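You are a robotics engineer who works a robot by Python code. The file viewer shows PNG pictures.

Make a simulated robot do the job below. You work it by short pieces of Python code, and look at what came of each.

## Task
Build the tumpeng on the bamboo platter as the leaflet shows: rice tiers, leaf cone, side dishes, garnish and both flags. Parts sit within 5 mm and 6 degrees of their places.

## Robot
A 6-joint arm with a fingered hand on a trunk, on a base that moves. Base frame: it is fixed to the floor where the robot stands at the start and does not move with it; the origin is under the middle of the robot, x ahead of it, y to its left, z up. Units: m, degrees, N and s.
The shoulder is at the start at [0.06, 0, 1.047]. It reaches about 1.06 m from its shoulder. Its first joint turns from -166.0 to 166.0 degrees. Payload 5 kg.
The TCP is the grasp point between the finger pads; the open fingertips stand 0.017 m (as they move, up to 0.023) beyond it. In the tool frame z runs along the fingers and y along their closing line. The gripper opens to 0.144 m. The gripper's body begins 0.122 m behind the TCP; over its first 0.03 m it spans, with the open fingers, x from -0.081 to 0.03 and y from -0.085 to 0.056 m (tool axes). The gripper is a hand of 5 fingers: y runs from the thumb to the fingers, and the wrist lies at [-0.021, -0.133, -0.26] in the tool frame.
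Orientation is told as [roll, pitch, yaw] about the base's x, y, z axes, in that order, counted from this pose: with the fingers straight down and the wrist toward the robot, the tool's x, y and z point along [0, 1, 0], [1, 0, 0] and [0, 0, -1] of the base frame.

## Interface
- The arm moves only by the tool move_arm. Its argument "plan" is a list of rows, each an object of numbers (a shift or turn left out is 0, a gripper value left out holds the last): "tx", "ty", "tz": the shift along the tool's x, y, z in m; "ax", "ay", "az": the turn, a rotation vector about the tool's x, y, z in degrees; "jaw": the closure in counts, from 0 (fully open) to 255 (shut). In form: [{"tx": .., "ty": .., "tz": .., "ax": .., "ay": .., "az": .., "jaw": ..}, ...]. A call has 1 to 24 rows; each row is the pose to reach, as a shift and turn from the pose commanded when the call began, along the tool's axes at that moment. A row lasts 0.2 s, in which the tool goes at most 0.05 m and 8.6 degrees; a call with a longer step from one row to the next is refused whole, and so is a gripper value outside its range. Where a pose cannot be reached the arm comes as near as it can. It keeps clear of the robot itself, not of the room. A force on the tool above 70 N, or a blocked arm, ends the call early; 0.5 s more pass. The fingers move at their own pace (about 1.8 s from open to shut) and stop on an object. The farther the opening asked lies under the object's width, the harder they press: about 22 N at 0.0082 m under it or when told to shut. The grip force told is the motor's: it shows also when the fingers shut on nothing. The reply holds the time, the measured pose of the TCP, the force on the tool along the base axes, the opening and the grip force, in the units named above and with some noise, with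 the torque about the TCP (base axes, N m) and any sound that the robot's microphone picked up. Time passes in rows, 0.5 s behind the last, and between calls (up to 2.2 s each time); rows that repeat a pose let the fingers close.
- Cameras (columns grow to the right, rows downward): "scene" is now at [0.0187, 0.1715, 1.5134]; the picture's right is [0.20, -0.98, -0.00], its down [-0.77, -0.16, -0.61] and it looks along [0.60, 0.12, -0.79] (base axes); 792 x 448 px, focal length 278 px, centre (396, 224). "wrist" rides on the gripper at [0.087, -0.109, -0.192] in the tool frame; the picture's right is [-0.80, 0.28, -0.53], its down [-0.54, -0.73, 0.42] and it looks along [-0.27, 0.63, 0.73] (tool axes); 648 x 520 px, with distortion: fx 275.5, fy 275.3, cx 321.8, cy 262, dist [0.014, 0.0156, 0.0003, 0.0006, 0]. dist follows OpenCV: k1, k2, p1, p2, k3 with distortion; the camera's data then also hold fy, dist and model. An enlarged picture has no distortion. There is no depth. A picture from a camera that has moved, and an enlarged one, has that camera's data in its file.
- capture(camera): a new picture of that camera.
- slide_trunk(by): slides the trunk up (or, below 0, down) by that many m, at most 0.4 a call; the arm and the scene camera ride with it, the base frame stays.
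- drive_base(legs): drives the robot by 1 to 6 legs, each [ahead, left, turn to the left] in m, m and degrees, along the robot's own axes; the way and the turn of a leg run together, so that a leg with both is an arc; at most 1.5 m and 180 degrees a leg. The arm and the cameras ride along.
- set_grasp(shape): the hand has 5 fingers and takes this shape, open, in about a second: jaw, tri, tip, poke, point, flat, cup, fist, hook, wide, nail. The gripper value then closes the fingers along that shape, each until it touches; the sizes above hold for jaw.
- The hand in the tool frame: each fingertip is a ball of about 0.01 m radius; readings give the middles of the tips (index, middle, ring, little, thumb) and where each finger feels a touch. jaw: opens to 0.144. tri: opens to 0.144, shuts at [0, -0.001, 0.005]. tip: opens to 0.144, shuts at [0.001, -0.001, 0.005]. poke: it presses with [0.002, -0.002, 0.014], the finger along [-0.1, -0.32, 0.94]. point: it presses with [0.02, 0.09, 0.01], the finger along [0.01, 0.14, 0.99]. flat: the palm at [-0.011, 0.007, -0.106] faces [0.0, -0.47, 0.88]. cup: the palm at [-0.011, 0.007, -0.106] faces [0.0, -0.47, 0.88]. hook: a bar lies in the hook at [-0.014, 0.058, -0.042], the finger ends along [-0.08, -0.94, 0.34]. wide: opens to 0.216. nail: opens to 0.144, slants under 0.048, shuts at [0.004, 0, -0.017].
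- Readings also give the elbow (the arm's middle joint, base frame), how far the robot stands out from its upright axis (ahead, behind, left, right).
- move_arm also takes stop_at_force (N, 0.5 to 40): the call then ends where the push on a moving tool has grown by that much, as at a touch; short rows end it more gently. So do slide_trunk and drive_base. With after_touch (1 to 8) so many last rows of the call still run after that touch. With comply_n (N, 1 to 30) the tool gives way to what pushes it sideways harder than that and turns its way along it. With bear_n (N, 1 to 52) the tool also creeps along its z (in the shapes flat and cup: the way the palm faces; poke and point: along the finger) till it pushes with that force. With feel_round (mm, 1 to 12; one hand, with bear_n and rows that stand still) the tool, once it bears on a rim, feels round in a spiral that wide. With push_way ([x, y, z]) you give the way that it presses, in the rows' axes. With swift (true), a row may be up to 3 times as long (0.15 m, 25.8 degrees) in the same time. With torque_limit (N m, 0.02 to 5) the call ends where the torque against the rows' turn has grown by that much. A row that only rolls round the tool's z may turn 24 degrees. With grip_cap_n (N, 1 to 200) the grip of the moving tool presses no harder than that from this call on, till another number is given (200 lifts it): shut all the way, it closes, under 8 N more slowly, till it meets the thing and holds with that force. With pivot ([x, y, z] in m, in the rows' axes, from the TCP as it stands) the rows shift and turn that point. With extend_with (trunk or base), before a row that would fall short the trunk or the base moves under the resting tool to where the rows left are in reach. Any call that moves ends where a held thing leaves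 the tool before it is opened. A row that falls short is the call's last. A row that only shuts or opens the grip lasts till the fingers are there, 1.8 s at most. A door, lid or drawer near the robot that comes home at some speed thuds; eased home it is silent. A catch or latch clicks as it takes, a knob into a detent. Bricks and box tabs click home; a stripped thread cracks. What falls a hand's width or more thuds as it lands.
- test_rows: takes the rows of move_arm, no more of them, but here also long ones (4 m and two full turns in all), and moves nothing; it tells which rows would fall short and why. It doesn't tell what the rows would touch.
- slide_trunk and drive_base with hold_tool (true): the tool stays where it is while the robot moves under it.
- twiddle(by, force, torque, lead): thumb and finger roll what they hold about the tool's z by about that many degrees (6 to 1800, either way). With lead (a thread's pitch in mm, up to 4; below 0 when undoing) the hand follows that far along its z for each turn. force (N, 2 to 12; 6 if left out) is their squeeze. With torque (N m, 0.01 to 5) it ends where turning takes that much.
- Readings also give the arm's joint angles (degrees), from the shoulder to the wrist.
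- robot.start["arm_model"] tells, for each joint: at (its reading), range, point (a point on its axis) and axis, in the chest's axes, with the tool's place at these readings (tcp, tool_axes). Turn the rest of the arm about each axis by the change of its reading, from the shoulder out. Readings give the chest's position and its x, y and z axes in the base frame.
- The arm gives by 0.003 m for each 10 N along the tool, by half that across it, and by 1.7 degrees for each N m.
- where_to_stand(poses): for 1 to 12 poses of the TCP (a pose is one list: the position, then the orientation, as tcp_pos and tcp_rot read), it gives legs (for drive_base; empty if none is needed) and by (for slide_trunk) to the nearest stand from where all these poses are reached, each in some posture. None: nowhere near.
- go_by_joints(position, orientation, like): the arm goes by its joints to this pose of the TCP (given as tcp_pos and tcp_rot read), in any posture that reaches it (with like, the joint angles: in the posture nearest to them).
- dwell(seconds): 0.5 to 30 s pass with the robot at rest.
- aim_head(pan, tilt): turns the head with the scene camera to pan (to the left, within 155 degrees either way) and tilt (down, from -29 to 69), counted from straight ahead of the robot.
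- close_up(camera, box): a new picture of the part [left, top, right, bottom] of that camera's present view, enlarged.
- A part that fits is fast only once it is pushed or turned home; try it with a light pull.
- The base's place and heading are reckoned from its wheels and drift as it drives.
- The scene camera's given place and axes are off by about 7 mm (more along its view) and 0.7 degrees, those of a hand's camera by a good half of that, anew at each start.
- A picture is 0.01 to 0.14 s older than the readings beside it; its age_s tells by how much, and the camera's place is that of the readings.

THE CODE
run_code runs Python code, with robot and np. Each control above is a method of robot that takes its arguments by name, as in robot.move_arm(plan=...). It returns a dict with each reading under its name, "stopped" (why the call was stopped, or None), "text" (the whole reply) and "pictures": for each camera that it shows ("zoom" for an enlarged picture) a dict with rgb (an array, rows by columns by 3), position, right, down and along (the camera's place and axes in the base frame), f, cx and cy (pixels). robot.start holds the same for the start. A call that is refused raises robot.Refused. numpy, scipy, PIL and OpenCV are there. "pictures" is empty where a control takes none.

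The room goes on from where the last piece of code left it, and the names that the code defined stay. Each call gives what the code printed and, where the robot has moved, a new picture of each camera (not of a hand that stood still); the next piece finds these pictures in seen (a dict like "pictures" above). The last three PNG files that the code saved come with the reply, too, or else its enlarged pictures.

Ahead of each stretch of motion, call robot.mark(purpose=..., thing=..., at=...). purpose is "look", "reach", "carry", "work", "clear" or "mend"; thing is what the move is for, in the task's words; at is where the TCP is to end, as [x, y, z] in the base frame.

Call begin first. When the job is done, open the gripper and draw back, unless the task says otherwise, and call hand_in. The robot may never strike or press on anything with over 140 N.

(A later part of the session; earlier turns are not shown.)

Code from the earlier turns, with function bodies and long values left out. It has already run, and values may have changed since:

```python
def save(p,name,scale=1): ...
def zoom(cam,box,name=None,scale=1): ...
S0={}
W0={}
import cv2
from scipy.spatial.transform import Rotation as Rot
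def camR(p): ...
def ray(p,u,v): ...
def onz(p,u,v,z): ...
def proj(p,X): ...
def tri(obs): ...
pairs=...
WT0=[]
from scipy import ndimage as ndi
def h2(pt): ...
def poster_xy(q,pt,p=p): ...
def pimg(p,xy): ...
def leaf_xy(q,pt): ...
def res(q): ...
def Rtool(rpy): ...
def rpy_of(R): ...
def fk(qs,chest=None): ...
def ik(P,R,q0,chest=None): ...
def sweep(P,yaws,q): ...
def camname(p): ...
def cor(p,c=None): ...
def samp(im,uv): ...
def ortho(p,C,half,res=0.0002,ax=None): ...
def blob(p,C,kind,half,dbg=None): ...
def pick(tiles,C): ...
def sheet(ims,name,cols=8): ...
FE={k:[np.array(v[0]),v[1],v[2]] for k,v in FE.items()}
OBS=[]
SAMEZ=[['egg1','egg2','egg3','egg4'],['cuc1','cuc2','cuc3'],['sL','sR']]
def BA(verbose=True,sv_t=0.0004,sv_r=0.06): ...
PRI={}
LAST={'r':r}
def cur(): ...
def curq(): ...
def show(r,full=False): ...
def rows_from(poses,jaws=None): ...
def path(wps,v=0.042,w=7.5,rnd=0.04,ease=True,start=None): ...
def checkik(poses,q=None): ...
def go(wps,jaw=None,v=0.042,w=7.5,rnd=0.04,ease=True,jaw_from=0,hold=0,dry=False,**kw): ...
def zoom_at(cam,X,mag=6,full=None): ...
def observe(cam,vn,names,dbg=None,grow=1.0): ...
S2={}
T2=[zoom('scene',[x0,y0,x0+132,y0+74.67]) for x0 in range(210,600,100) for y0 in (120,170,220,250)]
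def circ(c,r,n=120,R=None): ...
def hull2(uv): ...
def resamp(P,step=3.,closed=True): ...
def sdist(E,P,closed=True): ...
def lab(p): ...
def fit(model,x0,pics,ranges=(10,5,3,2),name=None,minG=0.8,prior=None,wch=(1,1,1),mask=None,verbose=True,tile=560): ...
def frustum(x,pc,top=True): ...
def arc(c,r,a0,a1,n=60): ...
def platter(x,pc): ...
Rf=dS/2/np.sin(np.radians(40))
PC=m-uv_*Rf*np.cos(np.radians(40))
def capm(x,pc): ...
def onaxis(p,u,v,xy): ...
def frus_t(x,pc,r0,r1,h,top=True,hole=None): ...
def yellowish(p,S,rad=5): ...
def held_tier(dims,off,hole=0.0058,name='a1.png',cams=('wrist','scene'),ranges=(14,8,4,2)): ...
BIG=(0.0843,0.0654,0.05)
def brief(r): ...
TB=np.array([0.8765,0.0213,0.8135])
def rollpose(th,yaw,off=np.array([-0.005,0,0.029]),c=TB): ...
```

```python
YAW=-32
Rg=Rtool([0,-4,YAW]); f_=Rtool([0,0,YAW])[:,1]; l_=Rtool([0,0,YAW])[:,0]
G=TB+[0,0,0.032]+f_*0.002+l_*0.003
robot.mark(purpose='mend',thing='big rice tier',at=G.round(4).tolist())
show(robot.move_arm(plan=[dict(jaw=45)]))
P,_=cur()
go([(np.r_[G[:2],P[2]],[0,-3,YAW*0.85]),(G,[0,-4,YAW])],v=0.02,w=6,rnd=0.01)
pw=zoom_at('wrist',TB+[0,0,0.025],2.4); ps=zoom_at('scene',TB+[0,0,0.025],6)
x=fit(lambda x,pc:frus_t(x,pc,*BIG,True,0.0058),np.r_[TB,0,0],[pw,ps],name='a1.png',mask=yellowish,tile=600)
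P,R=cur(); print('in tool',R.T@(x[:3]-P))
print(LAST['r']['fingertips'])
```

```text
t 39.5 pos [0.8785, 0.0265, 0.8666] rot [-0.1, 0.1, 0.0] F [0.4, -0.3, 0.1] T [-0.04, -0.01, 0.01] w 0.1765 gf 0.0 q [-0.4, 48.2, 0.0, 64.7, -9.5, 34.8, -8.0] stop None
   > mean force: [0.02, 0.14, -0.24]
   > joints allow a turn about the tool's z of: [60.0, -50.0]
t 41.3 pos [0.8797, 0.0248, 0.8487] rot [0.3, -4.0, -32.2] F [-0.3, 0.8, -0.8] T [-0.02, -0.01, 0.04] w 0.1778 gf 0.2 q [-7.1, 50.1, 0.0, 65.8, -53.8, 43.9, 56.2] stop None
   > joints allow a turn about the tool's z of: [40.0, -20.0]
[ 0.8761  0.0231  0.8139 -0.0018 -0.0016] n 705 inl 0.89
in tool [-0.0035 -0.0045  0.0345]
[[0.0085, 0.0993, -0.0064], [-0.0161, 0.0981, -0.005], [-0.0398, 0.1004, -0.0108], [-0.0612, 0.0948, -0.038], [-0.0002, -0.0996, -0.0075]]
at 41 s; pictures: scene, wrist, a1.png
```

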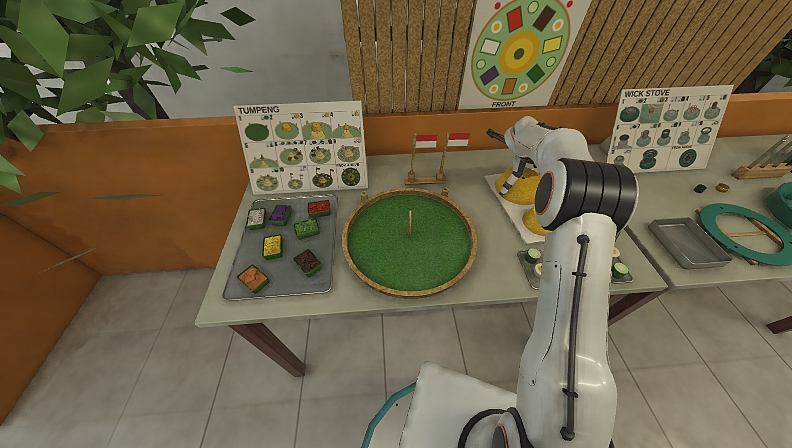

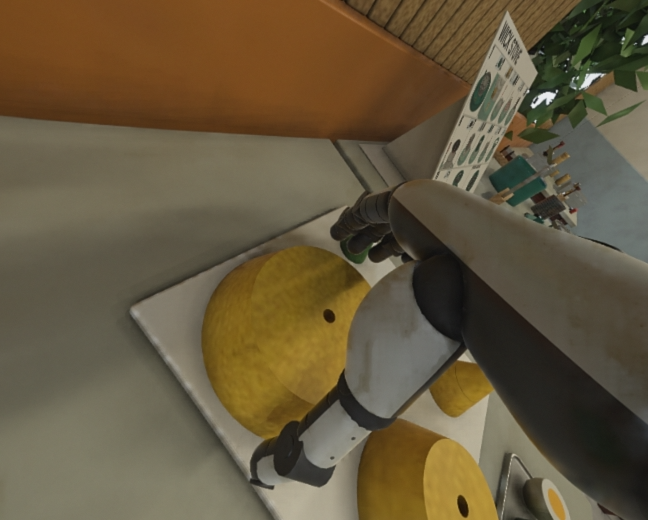

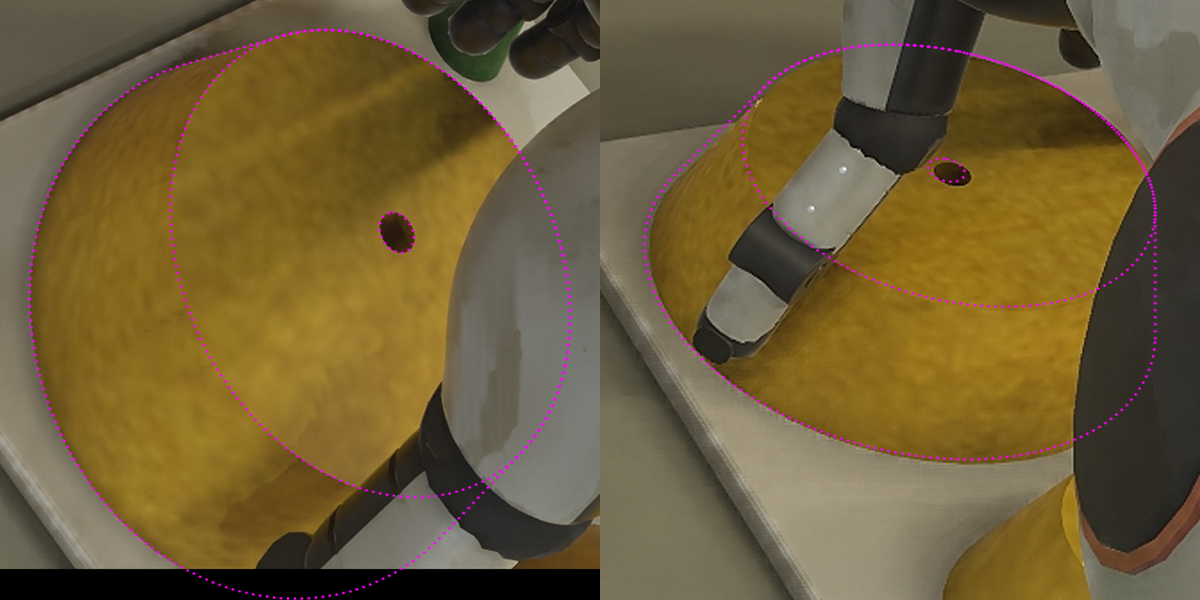

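```python
FE['big2']=[TB+[0,0,0.05],'dark',0.014]
dbg=[]
observe('wrist','w3',['big2','mid','egg1','egg2','egg3'],dbg); observe('scene','s3',['big2','sL','sR','cuc1'],dbg)
SAMEZ.append(['big_old','big2','mid'])
BA(); sheet(dbg,'a1.png',9)
P,R=cur()
TB=np.r_[FE['big2'][0][:2],FE['big2'][0][2]-0.05]; print('tier in tool',R.T@(TB-P))
```

```text
w3 ['big2', 'mid']
s3 ['big2', 'sL', 'sR', 'cuc1']
code12:30: RuntimeWarning: invalid value encountered in sqrt
  sd=np.sqrt(np.diag(np.linalg.inv(s.jac.T@s.jac)))
cost 5.695018931549107 rms mm 0.03535751738003834
scene [-3.78  5.07 -5.37  0.01 -0.08  0.17] [1.76 1.16 1.44 0.08 0.08 0.09]
wrist [ 2.65  0.35  0.68 -0.2   0.24 -0.01] [1.31 1.41 1.8  0.09 0.12 0.09]
  s0 [-0.01 -0.1  -0.04  0.01  0.   -0.  ]
  s1 [-0.09  0.19  0.11 -0.02 -0.01  0.01]
  s2 [ 0.08 -0.09 -0.04  0.    0.    0.  ]
  s3 [ 0.    0.04 -0.04  0.01  0.01 -0.01]
  w0 [ 0.05  0.19  0.05 -0.04  0.02  0.  ]
  w1 [ 0.17 -0.18 -0.21  0.02  0.01 -0.01]
  w2 [-0.31 -0.1   0.04  0.01 -0.03  0.  ]
  w3 [0.13 0.11 0.13 0.   0.01 0.  ]
big2 [0.8776 0.0206 0.8623] [1.  1.1 2.1]
big_old [0.8761 0.0207 0.8625] [1.  1.1 2.2]
cuc1 [ 0.5804 -0.0394  0.8327] [1.  1.2 2. ]
cuc2 [ 0.6487 -0.2107  0.8327] [1.2 1.1 2. ]
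cuc3 [ 0.611  -0.2722  0.8327] [1.2 1.2 2. ]
egg1 [ 0.5324 -0.0647  0.8308] [1.  1.2 2. ]
egg2 [ 0.5803 -0.1086  0.8307] [1.  1.2 2. ]
egg3 [ 0.5852 -0.2012  0.8307] [1.1 1.2 2. ]
egg4 [ 0.6686 -0.2553  0.8308] [1.2 1.1 2. ]
mid [ 0.7318 -0.0597  0.8624] [1.  1.1 2.1]
sL [0.6272 0.5285 0.85  ] [3.5 2.3 4.2]
sR [0.7404 0.2682 0.85  ] [4.  1.3 4.2]
skt [ 2.9566  1.0159 -1.7996] [nan nan nan]
tier in tool [-0.0048 -0.0021  0.0363]
at 41 s; pictures: a1.png
```

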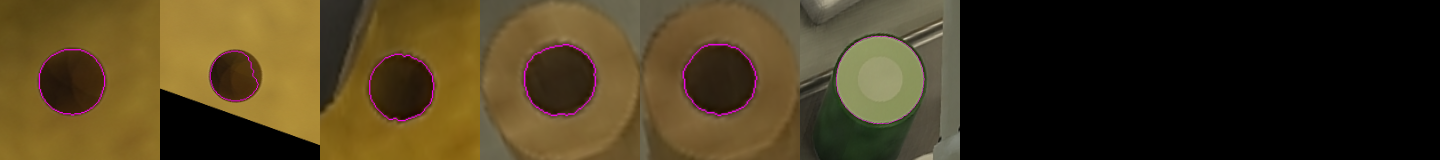

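```python
RAD={'big_old':.0057,'big2':.0057,'mid':.0057,'sL':.0053,'sR':.0053}
def refine_circle(t,uv,z,r0,name=None):
    C=onz(cor(t),uv[0],uv[1],z)
    x=fit(lambda x,pc:[(proj(pc,circ([x[0],x[1],z],x[2],60)),True)],[C[0],C[1],r0],[t],ranges=(5,3,2),verbose=False,name=name,tile=160)
    return proj(cor(t),[x[0],x[1],z])[0],x[2]
ims=[]
for i,(vn,k,t,uv) in enumerate(OBS):
    if k in RAD:
        u2,rr=refine_circle(t,uv,FE[k][0][2],RAD[k],ims)
        if np.linalg.norm(u2-uv)>0.5: print(vn,k,u2-uv,rr)
        OBS[i]=(vn,k,t,u2)
t=pick(WT0,FE['sR'][0]); u2,rr=refine_circle(t,proj(cor(t),FE['sR'][0])[0],FE['sR'][0][2],.0053,ims); print(rr); OBS.append(('w0','sR',t,u2))
FE['skt'][0]=np.array([0.528,0.3316,0.935]); PRI['skt']=(np.array([0.528,0.3316,0.935]),0.02)
sheet(ims,'a1.png',11); BA()
CMD={}
def setcmd(P=None,R=None):
    if P is None: P,R=cur()
    CMD['P'],CMD['R']=np.array(P),np.array(R)
def send(poses,jaws=None,**kw):
    """absolute commanded poses, relative to the tracked command"""
    P0,Rc=CMD['P'],CMD['R']; rows=[]
    for i,(P,R) in enumerate(poses):
        t=Rc.T@(P-P0); a=Rot.from_matrix(Rc.T@R).as_rotvec(degrees=True)
        row=dict(tx=float(t[0]),ty=float(t[1]),tz=float(t[2]),ax=float(a[0]),ay=float(a[1]),az=float(a[2]))
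        if jaws is not None and jaws[i] is not None: row['jaw']=float(jaws[i])
        rows.append(row)
    r=robot.move_arm(plan=rows,**kw); LAST['r']=r
    if r['stopped']: setcmd()
    else: setcmd(*poses[-1])
    return r
P,R=cur(); setcmd(P-[0.0002,0.0005,0.0004],R)
TB=np.r_[FE['big2'][0][:2],FE['big2'][0][2]-0.05]
G=TB+[0,0,0.032]+f_*0.002+l_*0.003; print(G,P)
r=brief(send([(G,Rg),(G,Rg),(G,Rg)],[None,None,255]))
r=brief(robot.dwell(seconds=0.5))
```

```text
w1 mid [ 0.5752 -0.5258] 0.005905475655767794
w3 mid [ 1.1135 -2.2911] 0.005959619639251685
0.0054636323357665625
cost 6.498036307154573 rms mm 0.041360476355325
scene [-3.39  5.18 -5.28  0.   -0.09  0.19] [1.72 1.16 1.42 0.08 0.07 0.09]
wrist [ 2.39  0.64  0.98 -0.21  0.27  0.01] [1.23 1.4  1.79 0.08 0.11 0.08]
  s0 [-0.01 -0.13 -0.05  0.01 -0.   -0.  ]
  s1 [-0.09  0.17  0.13 -0.02 -0.01  0.01]
  s2 [ 0.04 -0.03 -0.07  0.    0.   -0.  ]
  s3 [ 0.03  0.03 -0.01  0.01  0.   -0.  ]
  w0 [ 0.03  0.18  0.06 -0.04  0.02 -0.02]
  w1 [ 0.19 -0.18 -0.25  0.02  0.01 -0.01]
  w2 [-0.28 -0.14  0.04  0.01 -0.02  0.  ]
  w3 [0.11 0.14 0.15 0.   0.   0.02]
big2 [0.8775 0.0205 0.8618] [1.  1.1 2.1]
big_old [0.8762 0.0205 0.862 ] [1.  1.1 2.2]
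cuc1 [ 0.5804 -0.0397  0.8323] [1.  1.2 2. ]
cuc2 [ 0.6486 -0.2109  0.8323] [1.1 1.1 2. ]
cuc3 [ 0.6109 -0.2724  0.8323] [1.2 1.2 2. ]
egg1 [ 0.5323 -0.0649  0.8304] [1.  1.2 2. ]
egg2 [ 0.5802 -0.1089  0.8304] [1.  1.2 2. ]
egg3 [ 0.585  -0.2014  0.8304] [1.1 1.1 2. ]
egg4 [ 0.6685 -0.2555  0.8304] [1.2 1.1 2. ]
mid [ 0.7319 -0.0599  0.8619] [1.  1.1 2.1]
sL [0.6268 0.5281 0.8502] [1.2 1.5 2.1]
sR [0.7399 0.2679 0.8502] [1.1 1.2 2.1]
skt [0.5281 0.3308 0.9349] [13.1  3.9 14.7]
[0.8808 0.022  0.8438] [0.8797 0.0248 0.8487]
t 43.8 pos [0.8805, 0.0223, 0.8446] [-0.2, -3.9, -32.0] meanF  [-0.1, -0.15, -0.01] F [-0.6, 0.4, 3.5] T [0.14, 0.17, -0.02] w 0.1408 gf 22.1 None
   tips [[0.0093, 0.077, 0.0061], [-0.0149, 0.0779, 0.0055], [-0.0393, 0.0734, 0.0003], [-0.0612, 0.0727, -0.0226], [-0.0009, -0.0851, 0.0022]] 
   touch  [[0.0091, 0.0615, -0.0139], [-0.0161, 0.0695, 0.008], -, -, [0.0003, -0.0752, 0.0041]]
t 44.3 pos [0.8813, 0.0224, 0.845] [-0.1, -3.7, -32.0] meanF  [-3.14, 1.24, 3.87] F [-2.1, 1.2, 3.9] T [0.09, 0.2, 0.04] w 0.1375 gf 21.9 None
   tips [[0.0073, 0.0765, 0.0064], [-0.0155, 0.0792, 0.0056], [-0.0393, 0.0734, 0.0003], [-0.0612, 0.0727, -0.0226], [-0.0005, -0.081, 0.0031]] 
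   touch  [[0.0085, 0.0695, 0.0069], [-0.016, 0.072, 0.0084], -, -, [-0.0002, -0.0735, 0.0049]]
at 44 s; pictures: scene, wrist, a1.png
```

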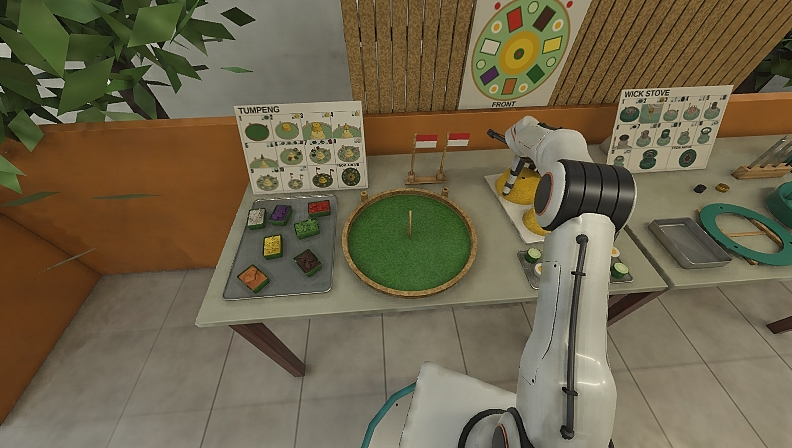

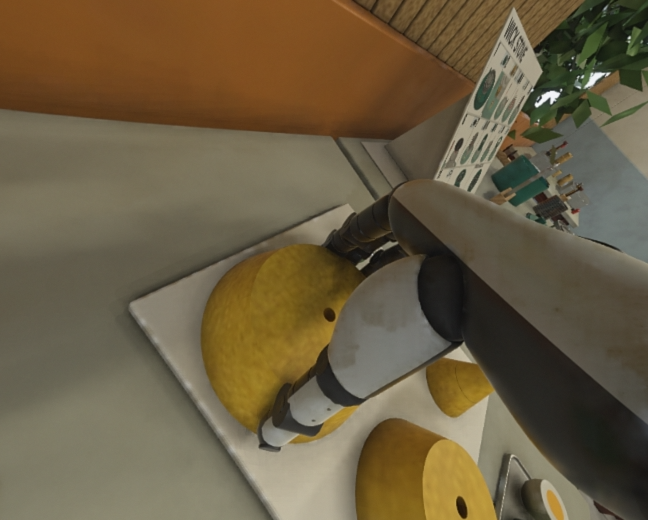

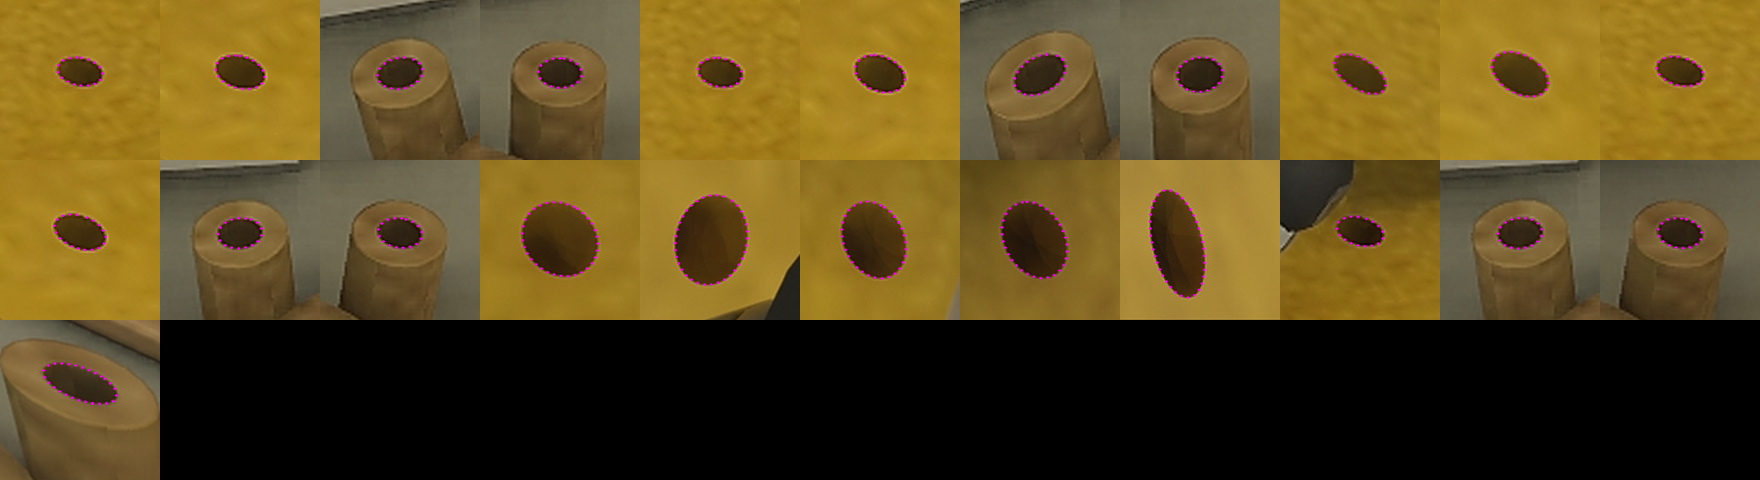

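```python
def held2(dims,xprev=None,cams=('wrist','scene'),name='a1.png',ranges=(14,8,4,2),hole=0.0059,top=True):
    """fit the held tier; HT = (bottom centre, axis) in the tool frame"""
    P,R=cur(); c0=P+R@HT['c']; a0=R@HT['a']
    Rb=Rot.align_vectors([a0],[[0,0,1]])[0].as_matrix()
    def model(x,pc):
        Rr=Rb@Rot.from_rotvec([x[3],x[4],0]).as_matrix(); c=np.array(x[:3])
        A=proj(pc,circ(c,dims[0],R=Rr));B=proj(pc,circ(c+Rr[:,2]*dims[2],dims[1],R=Rr))
        out=[(hull2(np.vstack([A,B])),True)]
        if (pc['position']-c-Rr[:,2]*dims[2])@Rr[:,2]>0:
            if top: out.append((B,True))
            if hole: out.append((proj(pc,circ(c+Rr[:,2]*dims[2],hole,R=Rr)),True))
        return out
    pics=[zoom_at(c,c0+a0*dims[2]/2,(2.4 if dims[0]>0.07 else 3.2) if c=='wrist' else 6) for c in cams]
    x=fit(model,np.r_[c0,0,0],pics,name=name,mask=yellowish,tile=500,ranges=ranges)
    a=(Rb@Rot.from_rotvec([x[3],x[4],0]).as_matrix())[:,2]
    HT['c']=R.T@(x[:3]-P); HT['a']=R.T@a
    print('bottom centre',x[:3],'tilt',round(np.degrees(np.arccos(a[2])),1),'in tool',HT['c'],'axis dev (x,y) deg',np.degrees(np.arcsin(HT['a'][:2])).round(1),'lowest z',round(x[2]-dims[0]*np.sqrt(1-a[2]**2),4))
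    return x[:3],a
P,R=cur(); HT={'c':R.T@(TB-P),'a':R.T@np.array([0,0,1.])}
PIV=TB-f_*0.0843
def roll(piv,angs,dz=None):
    out=[]
    for i,a in enumerate(angs):
        Q=Rot.from_rotvec(-l_*np.radians(a)).as_matrix()
        out.append((piv+Q@(CMD['P']-piv)+[0,0,0 if dz is None else dz[i]],Q@CMD['R']))
    return out
def ramp(n,hold=3):
    s=(1-np.cos(np.pi*np.arange(1,n+1)/n))/2; s=0.5*s+0.5*np.arange(1,n+1)/n
    return np.r_[s,np.ones(hold)]
robot.mark(purpose='carry',thing='big rice tier',at=[0.528,0.333,0.845])
s=ramp(12)
r=brief(send(roll(PIV,10*s,0.0*s)))
c,a=held2(BIG)
```

```text
t 47.5 pos [0.8753, 0.0251, 0.859] [0.0, -12.8, -31.8] meanF  [0.8, 0.59, 1.32] F [1.1, 0.3, 1.1] T [0.41, 0.65, -0.1] w 0.1389 gf 22.0 None
   tips [[0.0097, 0.0756, 0.006], [-0.0148, 0.0779, 0.0054], [-0.0393, 0.0734, 0.0003], [-0.0612, 0.0727, -0.0226], [-0.0009, -0.081, 0.003]] 
   touch  [[0.0077, 0.0689, 0.0062], [-0.0162, 0.07, 0.0082], -, -, [0.0005, -0.0742, 0.0075]]
[0.8792 0.022  0.8219 0.027  0.0337] n 504 inl 0.9
bottom centre [0.8792 0.022  0.8219] tilt 6.7 in tool [-0.0005 -0.0034  0.0373] axis dev (x,y) deg [-0.4  6.2] lowest z 0.8122
at 48 s; pictures: scene, wrist, a1.png
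```

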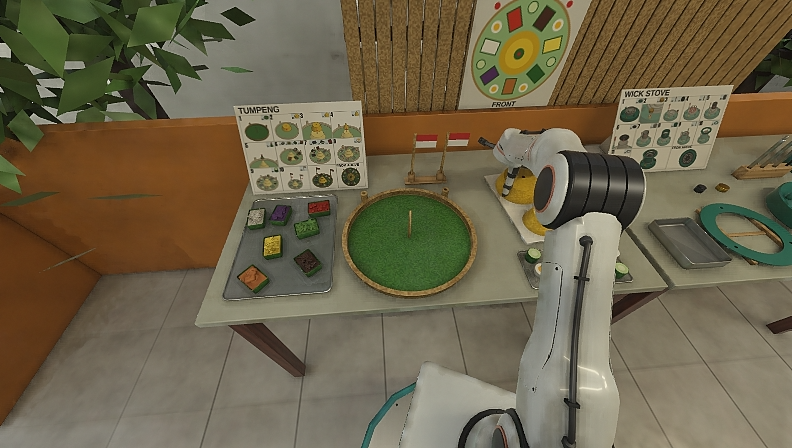

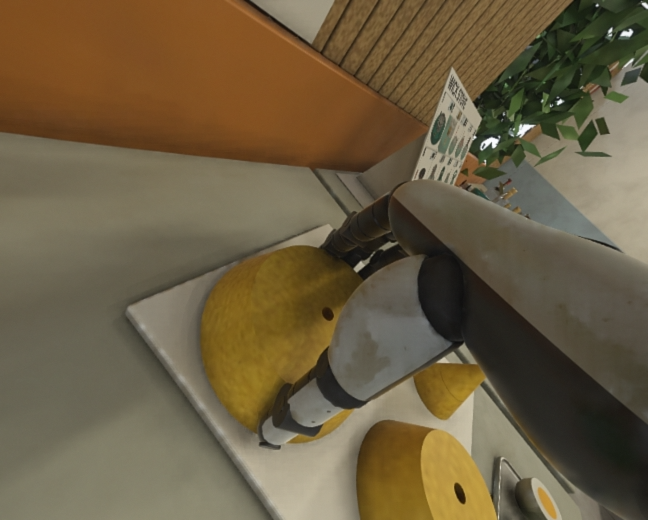

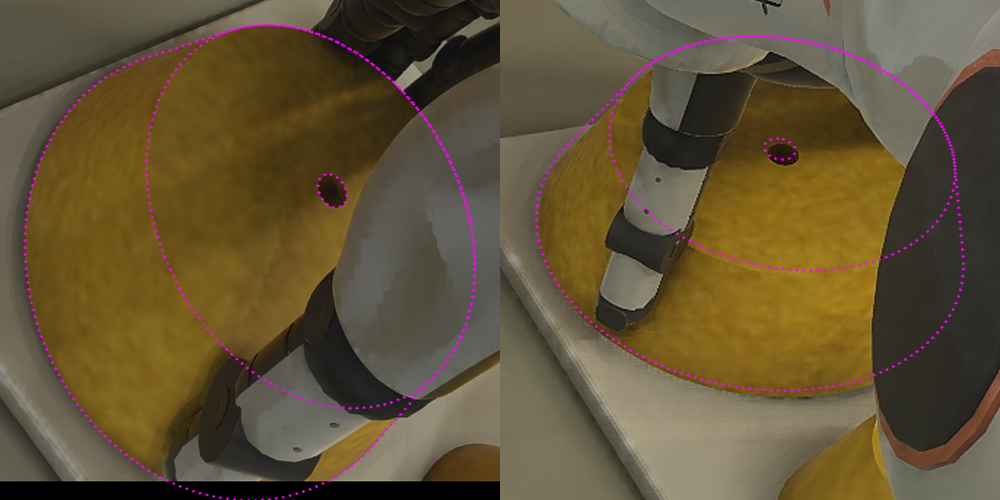

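```python
def pivot_of(c,a):
    d=np.array([0,0,-1.])+a*a[2]; d/=np.linalg.norm(d); return c+d*0.0843
PIV=pivot_of(c,a); print(PIV)
s=ramp(16)
r=brief(send(roll(PIV,20*s,0.002*s)))
c,a=held2(BIG,cams=('wrist',))
```

```text
[0.8056 0.0619 0.8122]
t 51.4 pos [0.8587, 0.0357, 0.8835] [-0.3, -33.5, -31.5] meanF  [0.1, -0.55, -3.05] F [0.4, -0.4, -3.5] T [0.15, 0.34, 0.03] w 0.1396 gf 21.9 None
   tips [[0.0078, 0.074, 0.0063], [-0.0144, 0.0767, 0.0056], [-0.0393, 0.0734, 0.0003], [-0.0612, 0.0727, -0.0226], [-0.0013, -0.0818, 0.003]] 
   touch  [[0.0079, 0.0682, 0.0085], [-0.0166, 0.0689, 0.0077], -, -, [0.0, -0.0739, 0.0066]]
[ 0.8732  0.0249  0.8503  0.0261 -0.011 ] n 484 inl 0.98
bottom centre [0.8732 0.0249 0.8503] tilt 27.2 in tool [-0.0014 -0.0033  0.0376] axis dev (x,y) deg [-2.   6.4] lowest z 0.8118
at 51 s; pictures: scene, wrist, a1.png
```

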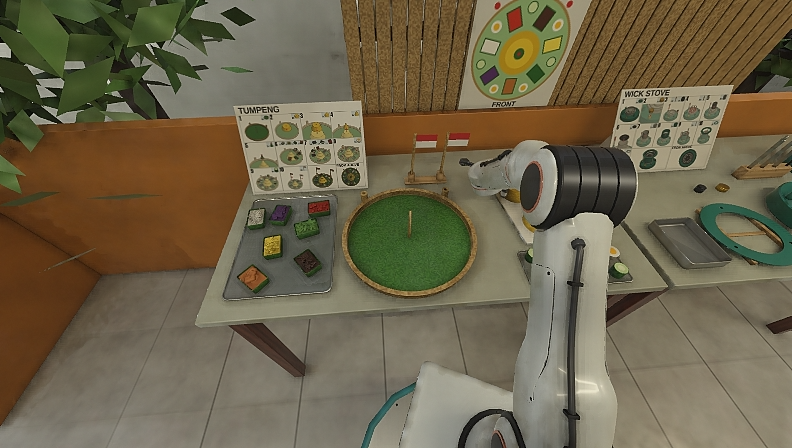

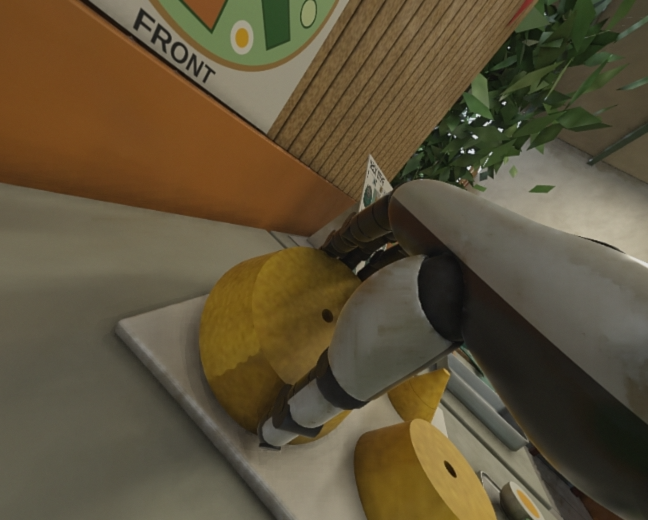

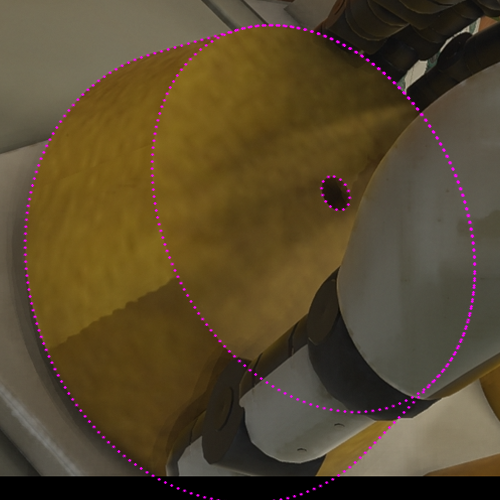

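```python
PIV=pivot_of(c,a); print(PIV)
s=ramp(20)
poses=roll(PIV,28*s,0.001*s)
ck=checkik(poses); print(ck)
P,R=poses[-1]; print(fk(ck[3],np.array(LAST['r']['chest position']))[2].round(3)); print('cam',P+R@[0.087,-0.109,-0.192])
print(robot.test_rows(plan=rows_from(poses))['text'])
if ck[0]<1:
    r=brief(send(poses)); print(r['joint angles'])
    c,a=held2(BIG,cams=('wrist',))
```

```text
[0.8069 0.0599 0.8118]
(np.float64(0.0), np.float64(2.8), np.float64(55.2), array([ -21.,   51.,   99., -156.,   97.,  127.]))
[[0.062 0.002 0.875]
 [0.061 0.002 1.047]
 [0.341 0.109 1.239]
 [0.434 0.145 1.145]
 [0.564 0.194 0.904]
 [0.623 0.157 0.915]]
cam [0.6822 0.2487 0.8966]
every row is in reach
fingertips at the last pose, as now bent (base frame): [[0.86, 0.044, 0.967], [0.848, 0.024, 0.968], [0.83, 0.007, 0.967], [0.801, 0.0, 0.978], [0.792, 0.076, 0.828]]
t 56.1 pos [0.8243, 0.0575, 0.9025] [-0.2, -61.8, -31.4] meanF  [-0.42, -0.63, -1.24] F [-0.5, -0.5, -1.2] T [0.13, 0.18, 0.0] w 0.1396 gf 21.8 None
   tips [[0.0078, 0.0744, 0.0064], [-0.0149, 0.0759, 0.0069], [-0.0393, 0.0734, 0.0003], [-0.0612, 0.0727, -0.0226], [0.0006, -0.0822, 0.0026]] 
   touch  [[0.0081, 0.0671, 0.0081], [-0.016, 0.0682, 0.0071], -, -, [0.0, -0.0745, 0.0064]]
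[-20.9, 50.2, 0.0, 99.4, -156.2, 95.9, 126.8]
Traceback (most recent call last):
  File "code30", line 9, in <module>
    c,a=held2(BIG,cams=('wrist',))
        ~~~~~^^^^^^^^^^^^^^^^^^^^^
  File "code28", line 14, in held2
    x=fit(model,np.r_[c0,0,0],pics,name=name,mask=yellowish,tile=500,ranges=ranges)
  File "code14", line 38, in fit
    s=least_squares(f,x,loss='cauchy',f_scale=max(0.5,rg/5),x_scale='jac',diff_step=None,max_nfev=25); x=s.x
  File "code14", line 35, in f
    M=[model(x,pc) for pc in pcs]; r=[sdist(e,*M[ip][ic]) for ip,ic,e in E]
                                               ~~~~~^^^^
IndexError: list index out of range
at 56 s; pictures: scene, wrist, 185_zoom.png
```

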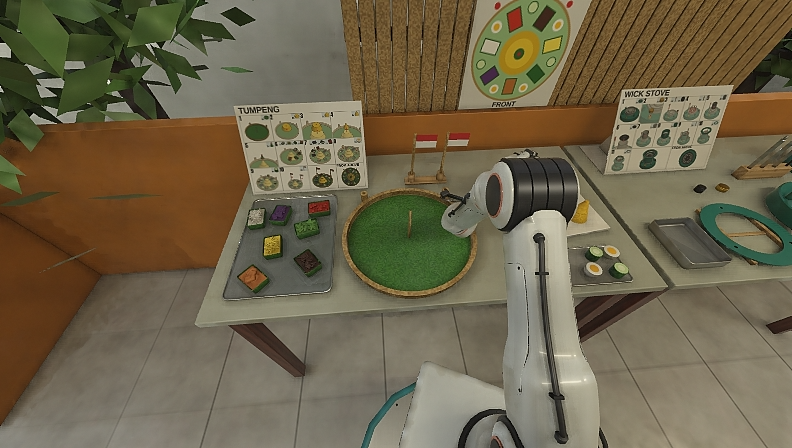

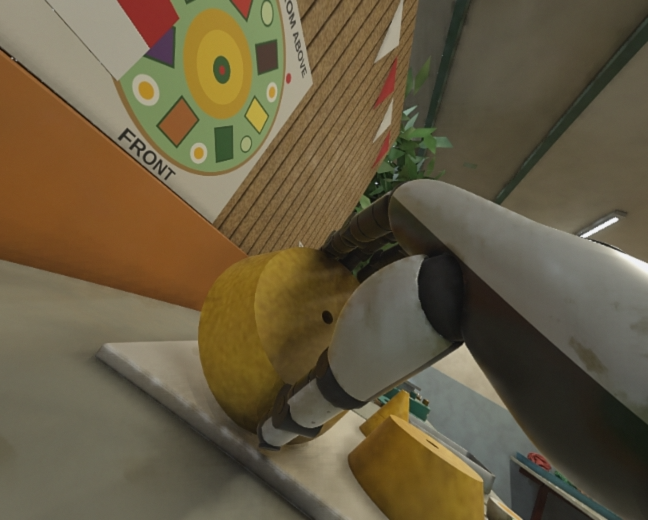

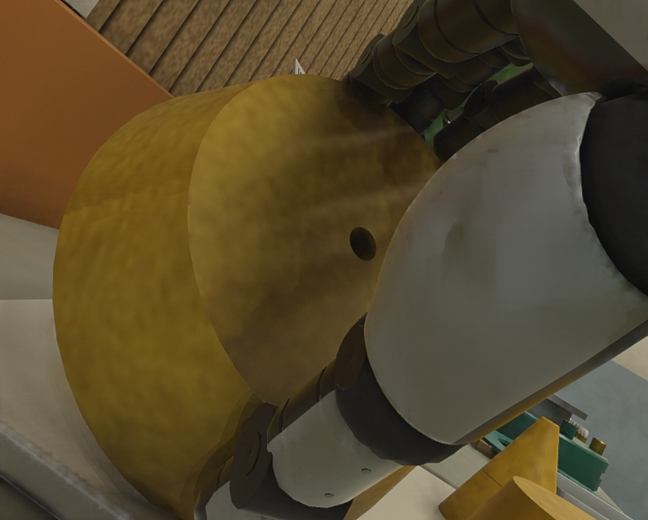

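```python
def held2(dims,cams=('wrist',),name='a1.png',ranges=(10,6,3,2),hole=0.0059,top=True):
    P,R=cur(); c0=P+R@HT['c']; a0=R@HT['a']
    Rb=Rot.align_vectors([a0],[[0,0,1]])[0].as_matrix()
    def model(x,pc):
        Rr=Rb@Rot.from_rotvec([x[3],x[4],0]).as_matrix(); c=np.array(x[:3])
        A=proj(pc,circ(c,dims[0],R=Rr));B=proj(pc,circ(c+Rr[:,2]*dims[2],dims[1],R=Rr))
        out=[(hull2(np.vstack([A,B])),True)]
        if (pc['position']-c0-a0*dims[2])@a0>0:
            if top: out.append((B,True))
            if hole: out.append((proj(pc,circ(c+Rr[:,2]*dims[2],hole,R=Rr)),True))
        return out
    pics=[zoom_at(c,c0+a0*dims[2]/2,(2.4 if dims[0]>0.07 else 3.2) if c=='wrist' else 6) for c in cams]
    x0=np.r_[c0,0,0]
    x=fit(model,x0,pics,name=name,mask=yellowish,tile=500,ranges=ranges,prior=lambda x:(x-x0)/[.01,.01,.01,.1,.1],verbose=False)
    a=(Rb@Rot.from_rotvec([x[3],x[4],0]).as_matrix())[:,2]
    HT['c']=R.T@(x[:3]-P); HT['a']=R.T@a
    print('bottom centre',x[:3],'tilt',round(np.degrees(np.arccos(a[2])),1),'in tool',HT['c'],'axis dev (x,y) deg',np.degrees(np.arcsin(HT['a'][:2])).round(1),'lowest z',round(x[2]-dims[0]*np.sqrt(1-a[2]**2),4))
    return x[:3],a
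try:
    c,a=held2(BIG)
except Exception as e: print('fit',e)
s=ramp(16,4)
r=brief(send([(CMD['P']+[0,0,0.012*k],CMD['R']) for k in s]))
c,a=held2(BIG)
```

```text
bottom centre [0.8522 0.0408 0.8793] tilt 55.3 in tool [ 0.0004 -0.0051  0.0396] axis dev (x,y) deg [-5.1  6.7] lowest z 0.8101
t 60.1 pos [0.823, 0.0577, 0.9184] [-0.2, -62.5, -31.4] meanF  [-0.32, 0.39, 0.57] F [0.7, -0.5, -0.1] T [0.03, 0.0, -0.02] w 0.1012 gf 22.1 stopped in row 18: the held thing left the tool; the commanded pose is now the measured one
   tips [[0.0074, 0.0516, 0.007], [-0.0152, 0.061, 0.0065], [-0.0386, 0.064, -0.0003], [-0.0609, 0.0659, -0.0181], [0.0014, -0.0424, 0.0075]] 
   touch None
bottom centre [0.8531 0.0394 0.8972] tilt 57.3 in tool [ 0.0002 -0.0026  0.041 ] axis dev (x,y) deg [-6.4  5.4] lowest z 0.8263
at 61 s; pictures: scene, wrist, a1.png
```

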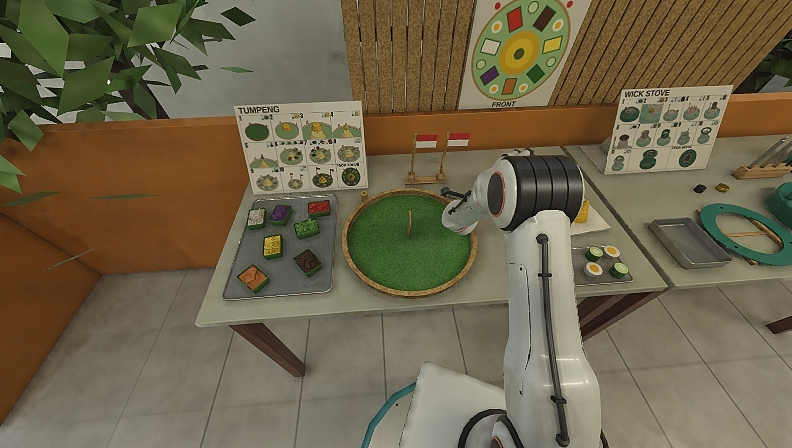

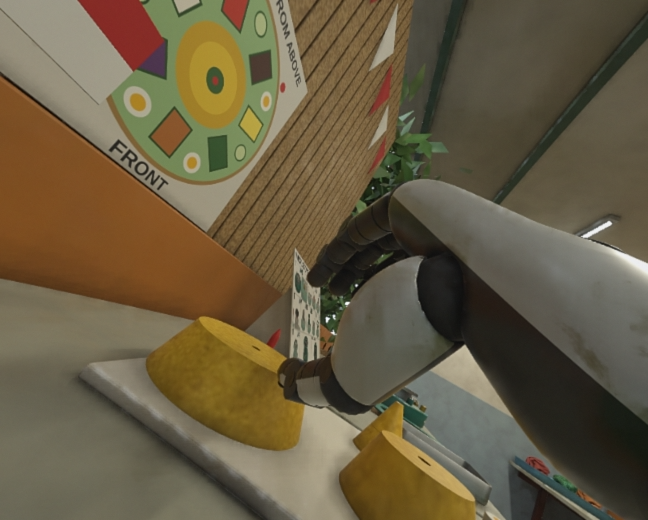

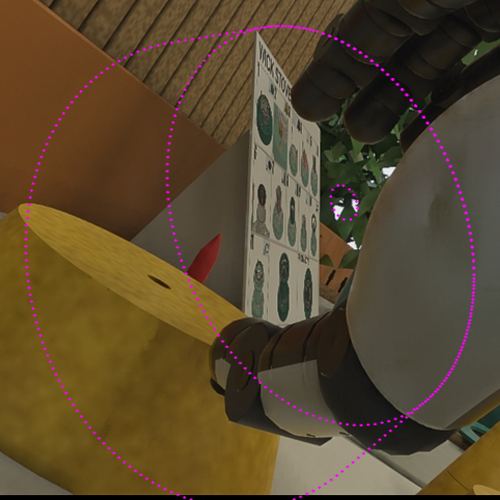

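```python
fw=robot.capture(camera='wrist')['pictures']['wrist']
P,R=cur()
r=LAST['r']; print(r['text'])
pz=zoom('wrist',[280,150,480,310.5]); pcz=cor(pz)
im,X=ortho(pcz,P+R@np.array([0.013,0.045,-0.045]),0.075,0.00017,ax=(R[:,2],R[:,1]))
im=np.clip((im/255.)**0.6*300,0,255).astype('u1')
for k in range(-7,8):
    q=int(im.shape[0]/2+(k*0.01+0.005)/0.00017); cv2.line(im,(q,0),(q,im.shape[0]),(0,255,255),1); cv2.line(im,(0,q),(im.shape[0],q),(0,255,255),1)
    cv2.putText(im,'%d'%(k*10-40),(q+2,12),0,0.45,(255,255,0)); cv2.putText(im,'%d'%(k*10+50),(2,q-2),0,0.45,(255,255,0))
save(im,'a1.png'); save(np.clip((pz['rgb']/255.)**0.6*300,0,255).astype('u1'),'a2.png',1.5)
pw=zoom('wrist',[70,280,370,520]); 
x=fit(frustum,[0.90,0.02,0.812,0.862,0.0843,0.0654],[pw],ranges=(30,20,10,5,2),mask=yellowish,prior=lambda x:(x[2:]-[0.812,0.862,0.0843,0.0654])/0.00005,name='a3.png',tile=700)
```

```text
t: 60.1
tcp_pos: [0.823, 0.0577, 0.9184]
tcp_rot: [-0.2, -62.5, -31.4]
force: [0.7, -0.5, -0.1]
mean force: [-0.32, 0.39, 0.57]
wrist_torque: [0.03, 0.0, -0.02]
width: 0.1012
grasp_force: 22.1
shape: wide
fingertips: [[0.0074, 0.0516, 0.007], [-0.0152, 0.061, 0.0065], [-0.0386, 0.064, -0.0003], [-0.0609, 0.0659, -0.0181], [0.0014, -0.0424, 0.0075]]
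joint angles: [-21.0, 48.6, 0.0, 100.0, -156.4, 96.2, 126.0]
elbow: [0.3322, 0.1052, 1.252]
joints allow a turn about the tool's z of: [110.0, -10.0]
trunk travel left (down, up): [-0.456, 0.134]
robot x, y, heading: [0.0004, 0.0048, -0.1]
stands out: [0.871, 0.319, 0.319, 0.319]
chest position: [0.0014, 0.0016, 1.0467]
chest axes: [[1.0, 0.0, -0.0014], [0.0, 1.0, -0.001], [0.0014, 0.001, 1.0]]
head pan, tilt: [20.0, 50.1]
stopped in row 18: the held thing left the tool; the commanded pose is now the measured one
[0.9008 0.0237 0.8113 0.8609 0.0843 0.0654] n 521 inl 0.99
at 63 s; pictures: a1.png, a2.png, a3.png
```

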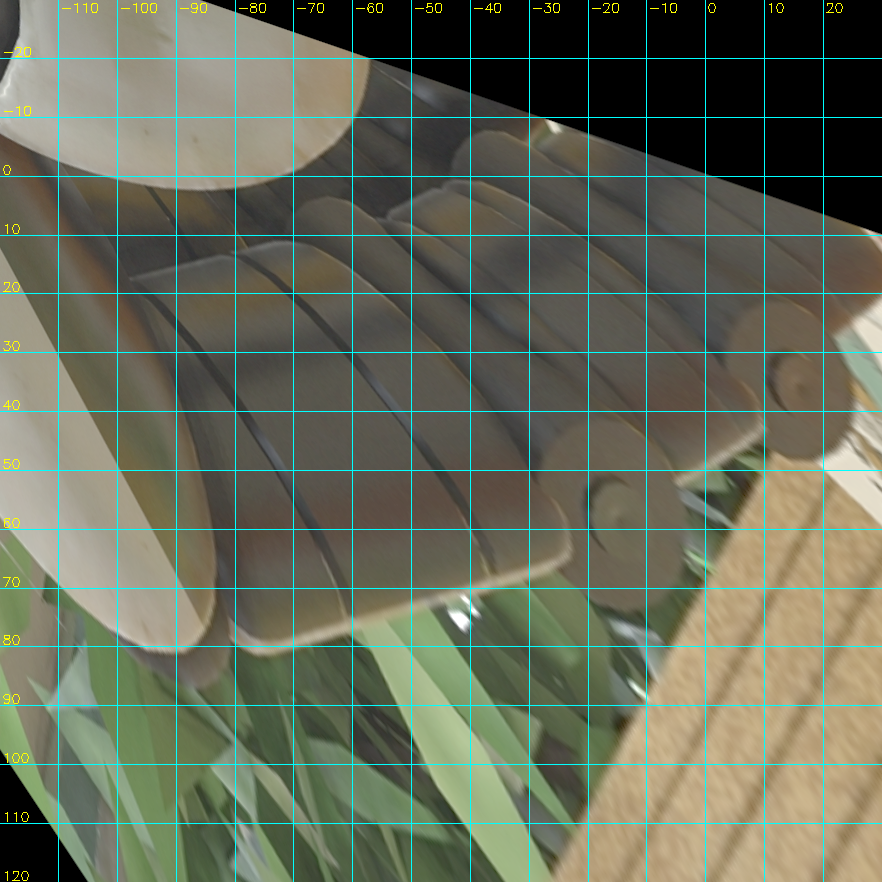

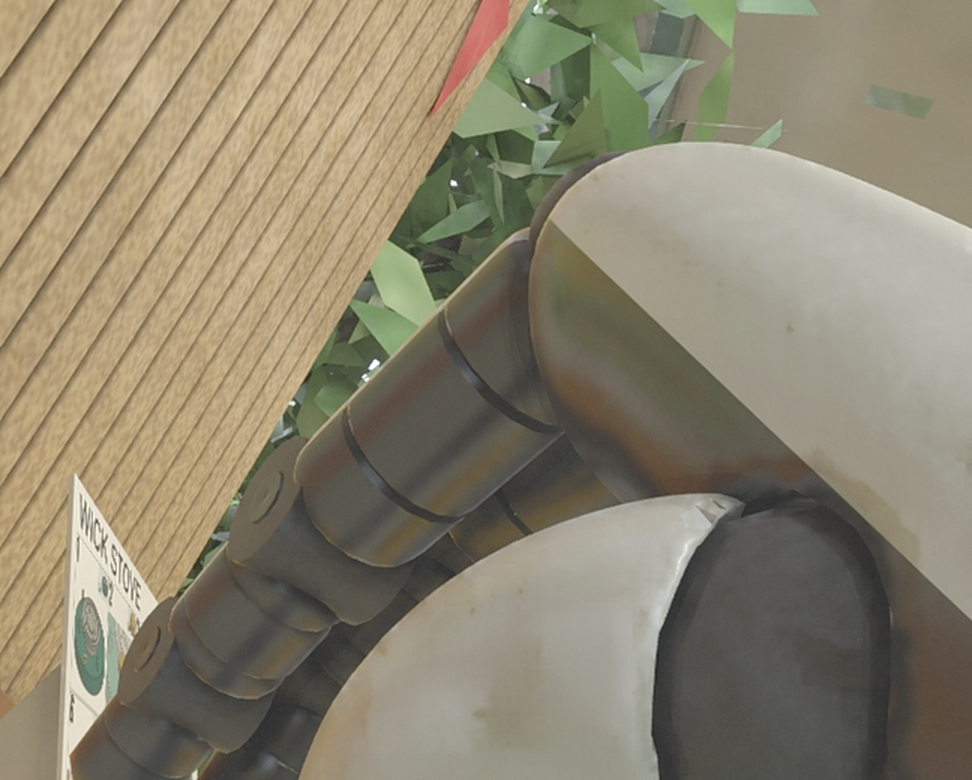

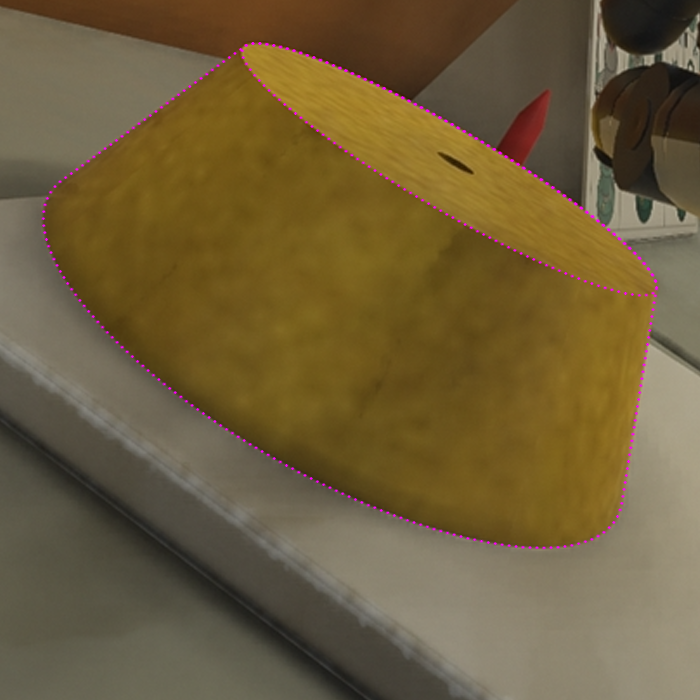

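```python
TB=np.array([x[0],x[1],0.8117])
for k,(a_,w,b_) in pairs.items():
    if k in('b1','b2','b3','top','chili'): print(k,*tri([(cor(S0['rice']),a_[0]/2,a_[1]/2),(cor(W0[w]),b_[0]/2,b_[1]/2)]))
sL,sR=FE['sL'][0],FE['sR'][0]
def platter_frame():
    global PC,PY,Rf
    sL,sR=FE['sL'][0],FE['sR'][0]; dS=np.linalg.norm(sL-sR); m=(sL+sR)/2; wv=(sL-sR)/dS; uv_=np.array([wv[1],-wv[0],0]); Rf=dS/2/np.sin(np.radians(40)); PC=m-uv_*Rf*np.cos(np.radians(40)); PY=np.degrees(np.arctan2(uv_[1],uv_[0]))
    print('Rf',Rf,'centre',PC,'yaw',PY)
platter_frame()
pl=fit(lambda x,pc:platter(x,pc)[:3],[PC[0],PC[1],0.83,0.2095,0.196,0.81,0.803],[S0['plat'],S2['plat']],ranges=(4,3,2,2),prior=lambda x:np.r_[(x[:2]-PC[:2])/0.00005,x[6]-0.8])
print('skewer top',onaxis(S2['sk'],786.5/2,247/2,PC[:2]),'base',onaxis(S2['sk'],771/2,565/2,PC[:2]))
# top-down mosaic at table height
def mosaic(tiles,C,half,res):
    acc=None
    for t in tiles:
        im,X=ortho(cor(t),np.array(C),half,res); m=(im.sum(2)>0); m=ndi.binary_erosion(m,iterations=2)
        acc=np.zeros_like(im) if acc is None else acc; acc[m]=im[m]
    return acc
im=mosaic([S2['full']]+T2,[0.62,0.22,0.802],0.6,0.0008)
im=np.clip(im*1.4,0,255).astype('u1')
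for v in np.arange(0.1,1.25,0.1):
    q=int(750-(v-0.62)/0.0008); cv2.line(im,(0,q),(1500,q),(0,255,255),1); cv2.putText(im,'x%.1f'%v,(2,q-2),0,0.5,(255,255,0))
for v in np.arange(-0.3,0.85,0.1):
    q=int(750-(v-0.22)/0.0008); cv2.line(im,(q,0),(q,1500),(0,255,255),1); cv2.putText(im,'y%.1f'%v,(q+2,14),0,0.5,(255,255,0))
save(im,'a1.png')
t=pick(WT0,np.array([0.55,0.13,0.81])); save(t,'a2.png',1.5)
```

```text
top [ 0.8006 -0.1717  0.8847] [0.3, 0.3]
chili [ 0.9801 -0.0858  0.8856] [0.4, 0.4]
b1 [0.9043 0.1491 0.811 ] [0.9, 0.9]
b2 [ 0.6291 -0.0225  0.8096] [0.2, 0.2]
b3 [ 0.7838 -0.2735  0.8124] [0.2, 0.2]
Rf 0.2206673398419092 centre [0.5283 0.3306 0.8502] yaw 23.487288490714967
[0.5283 0.3307 0.828  0.2094 0.1963 0.8065 0.8   ] n 2081 inl 1.0
skewer top [0.5282 0.331  0.9347] base [0.5283 0.3306 0.8101]
at 63 s; pictures: a1.png, a2.png
```

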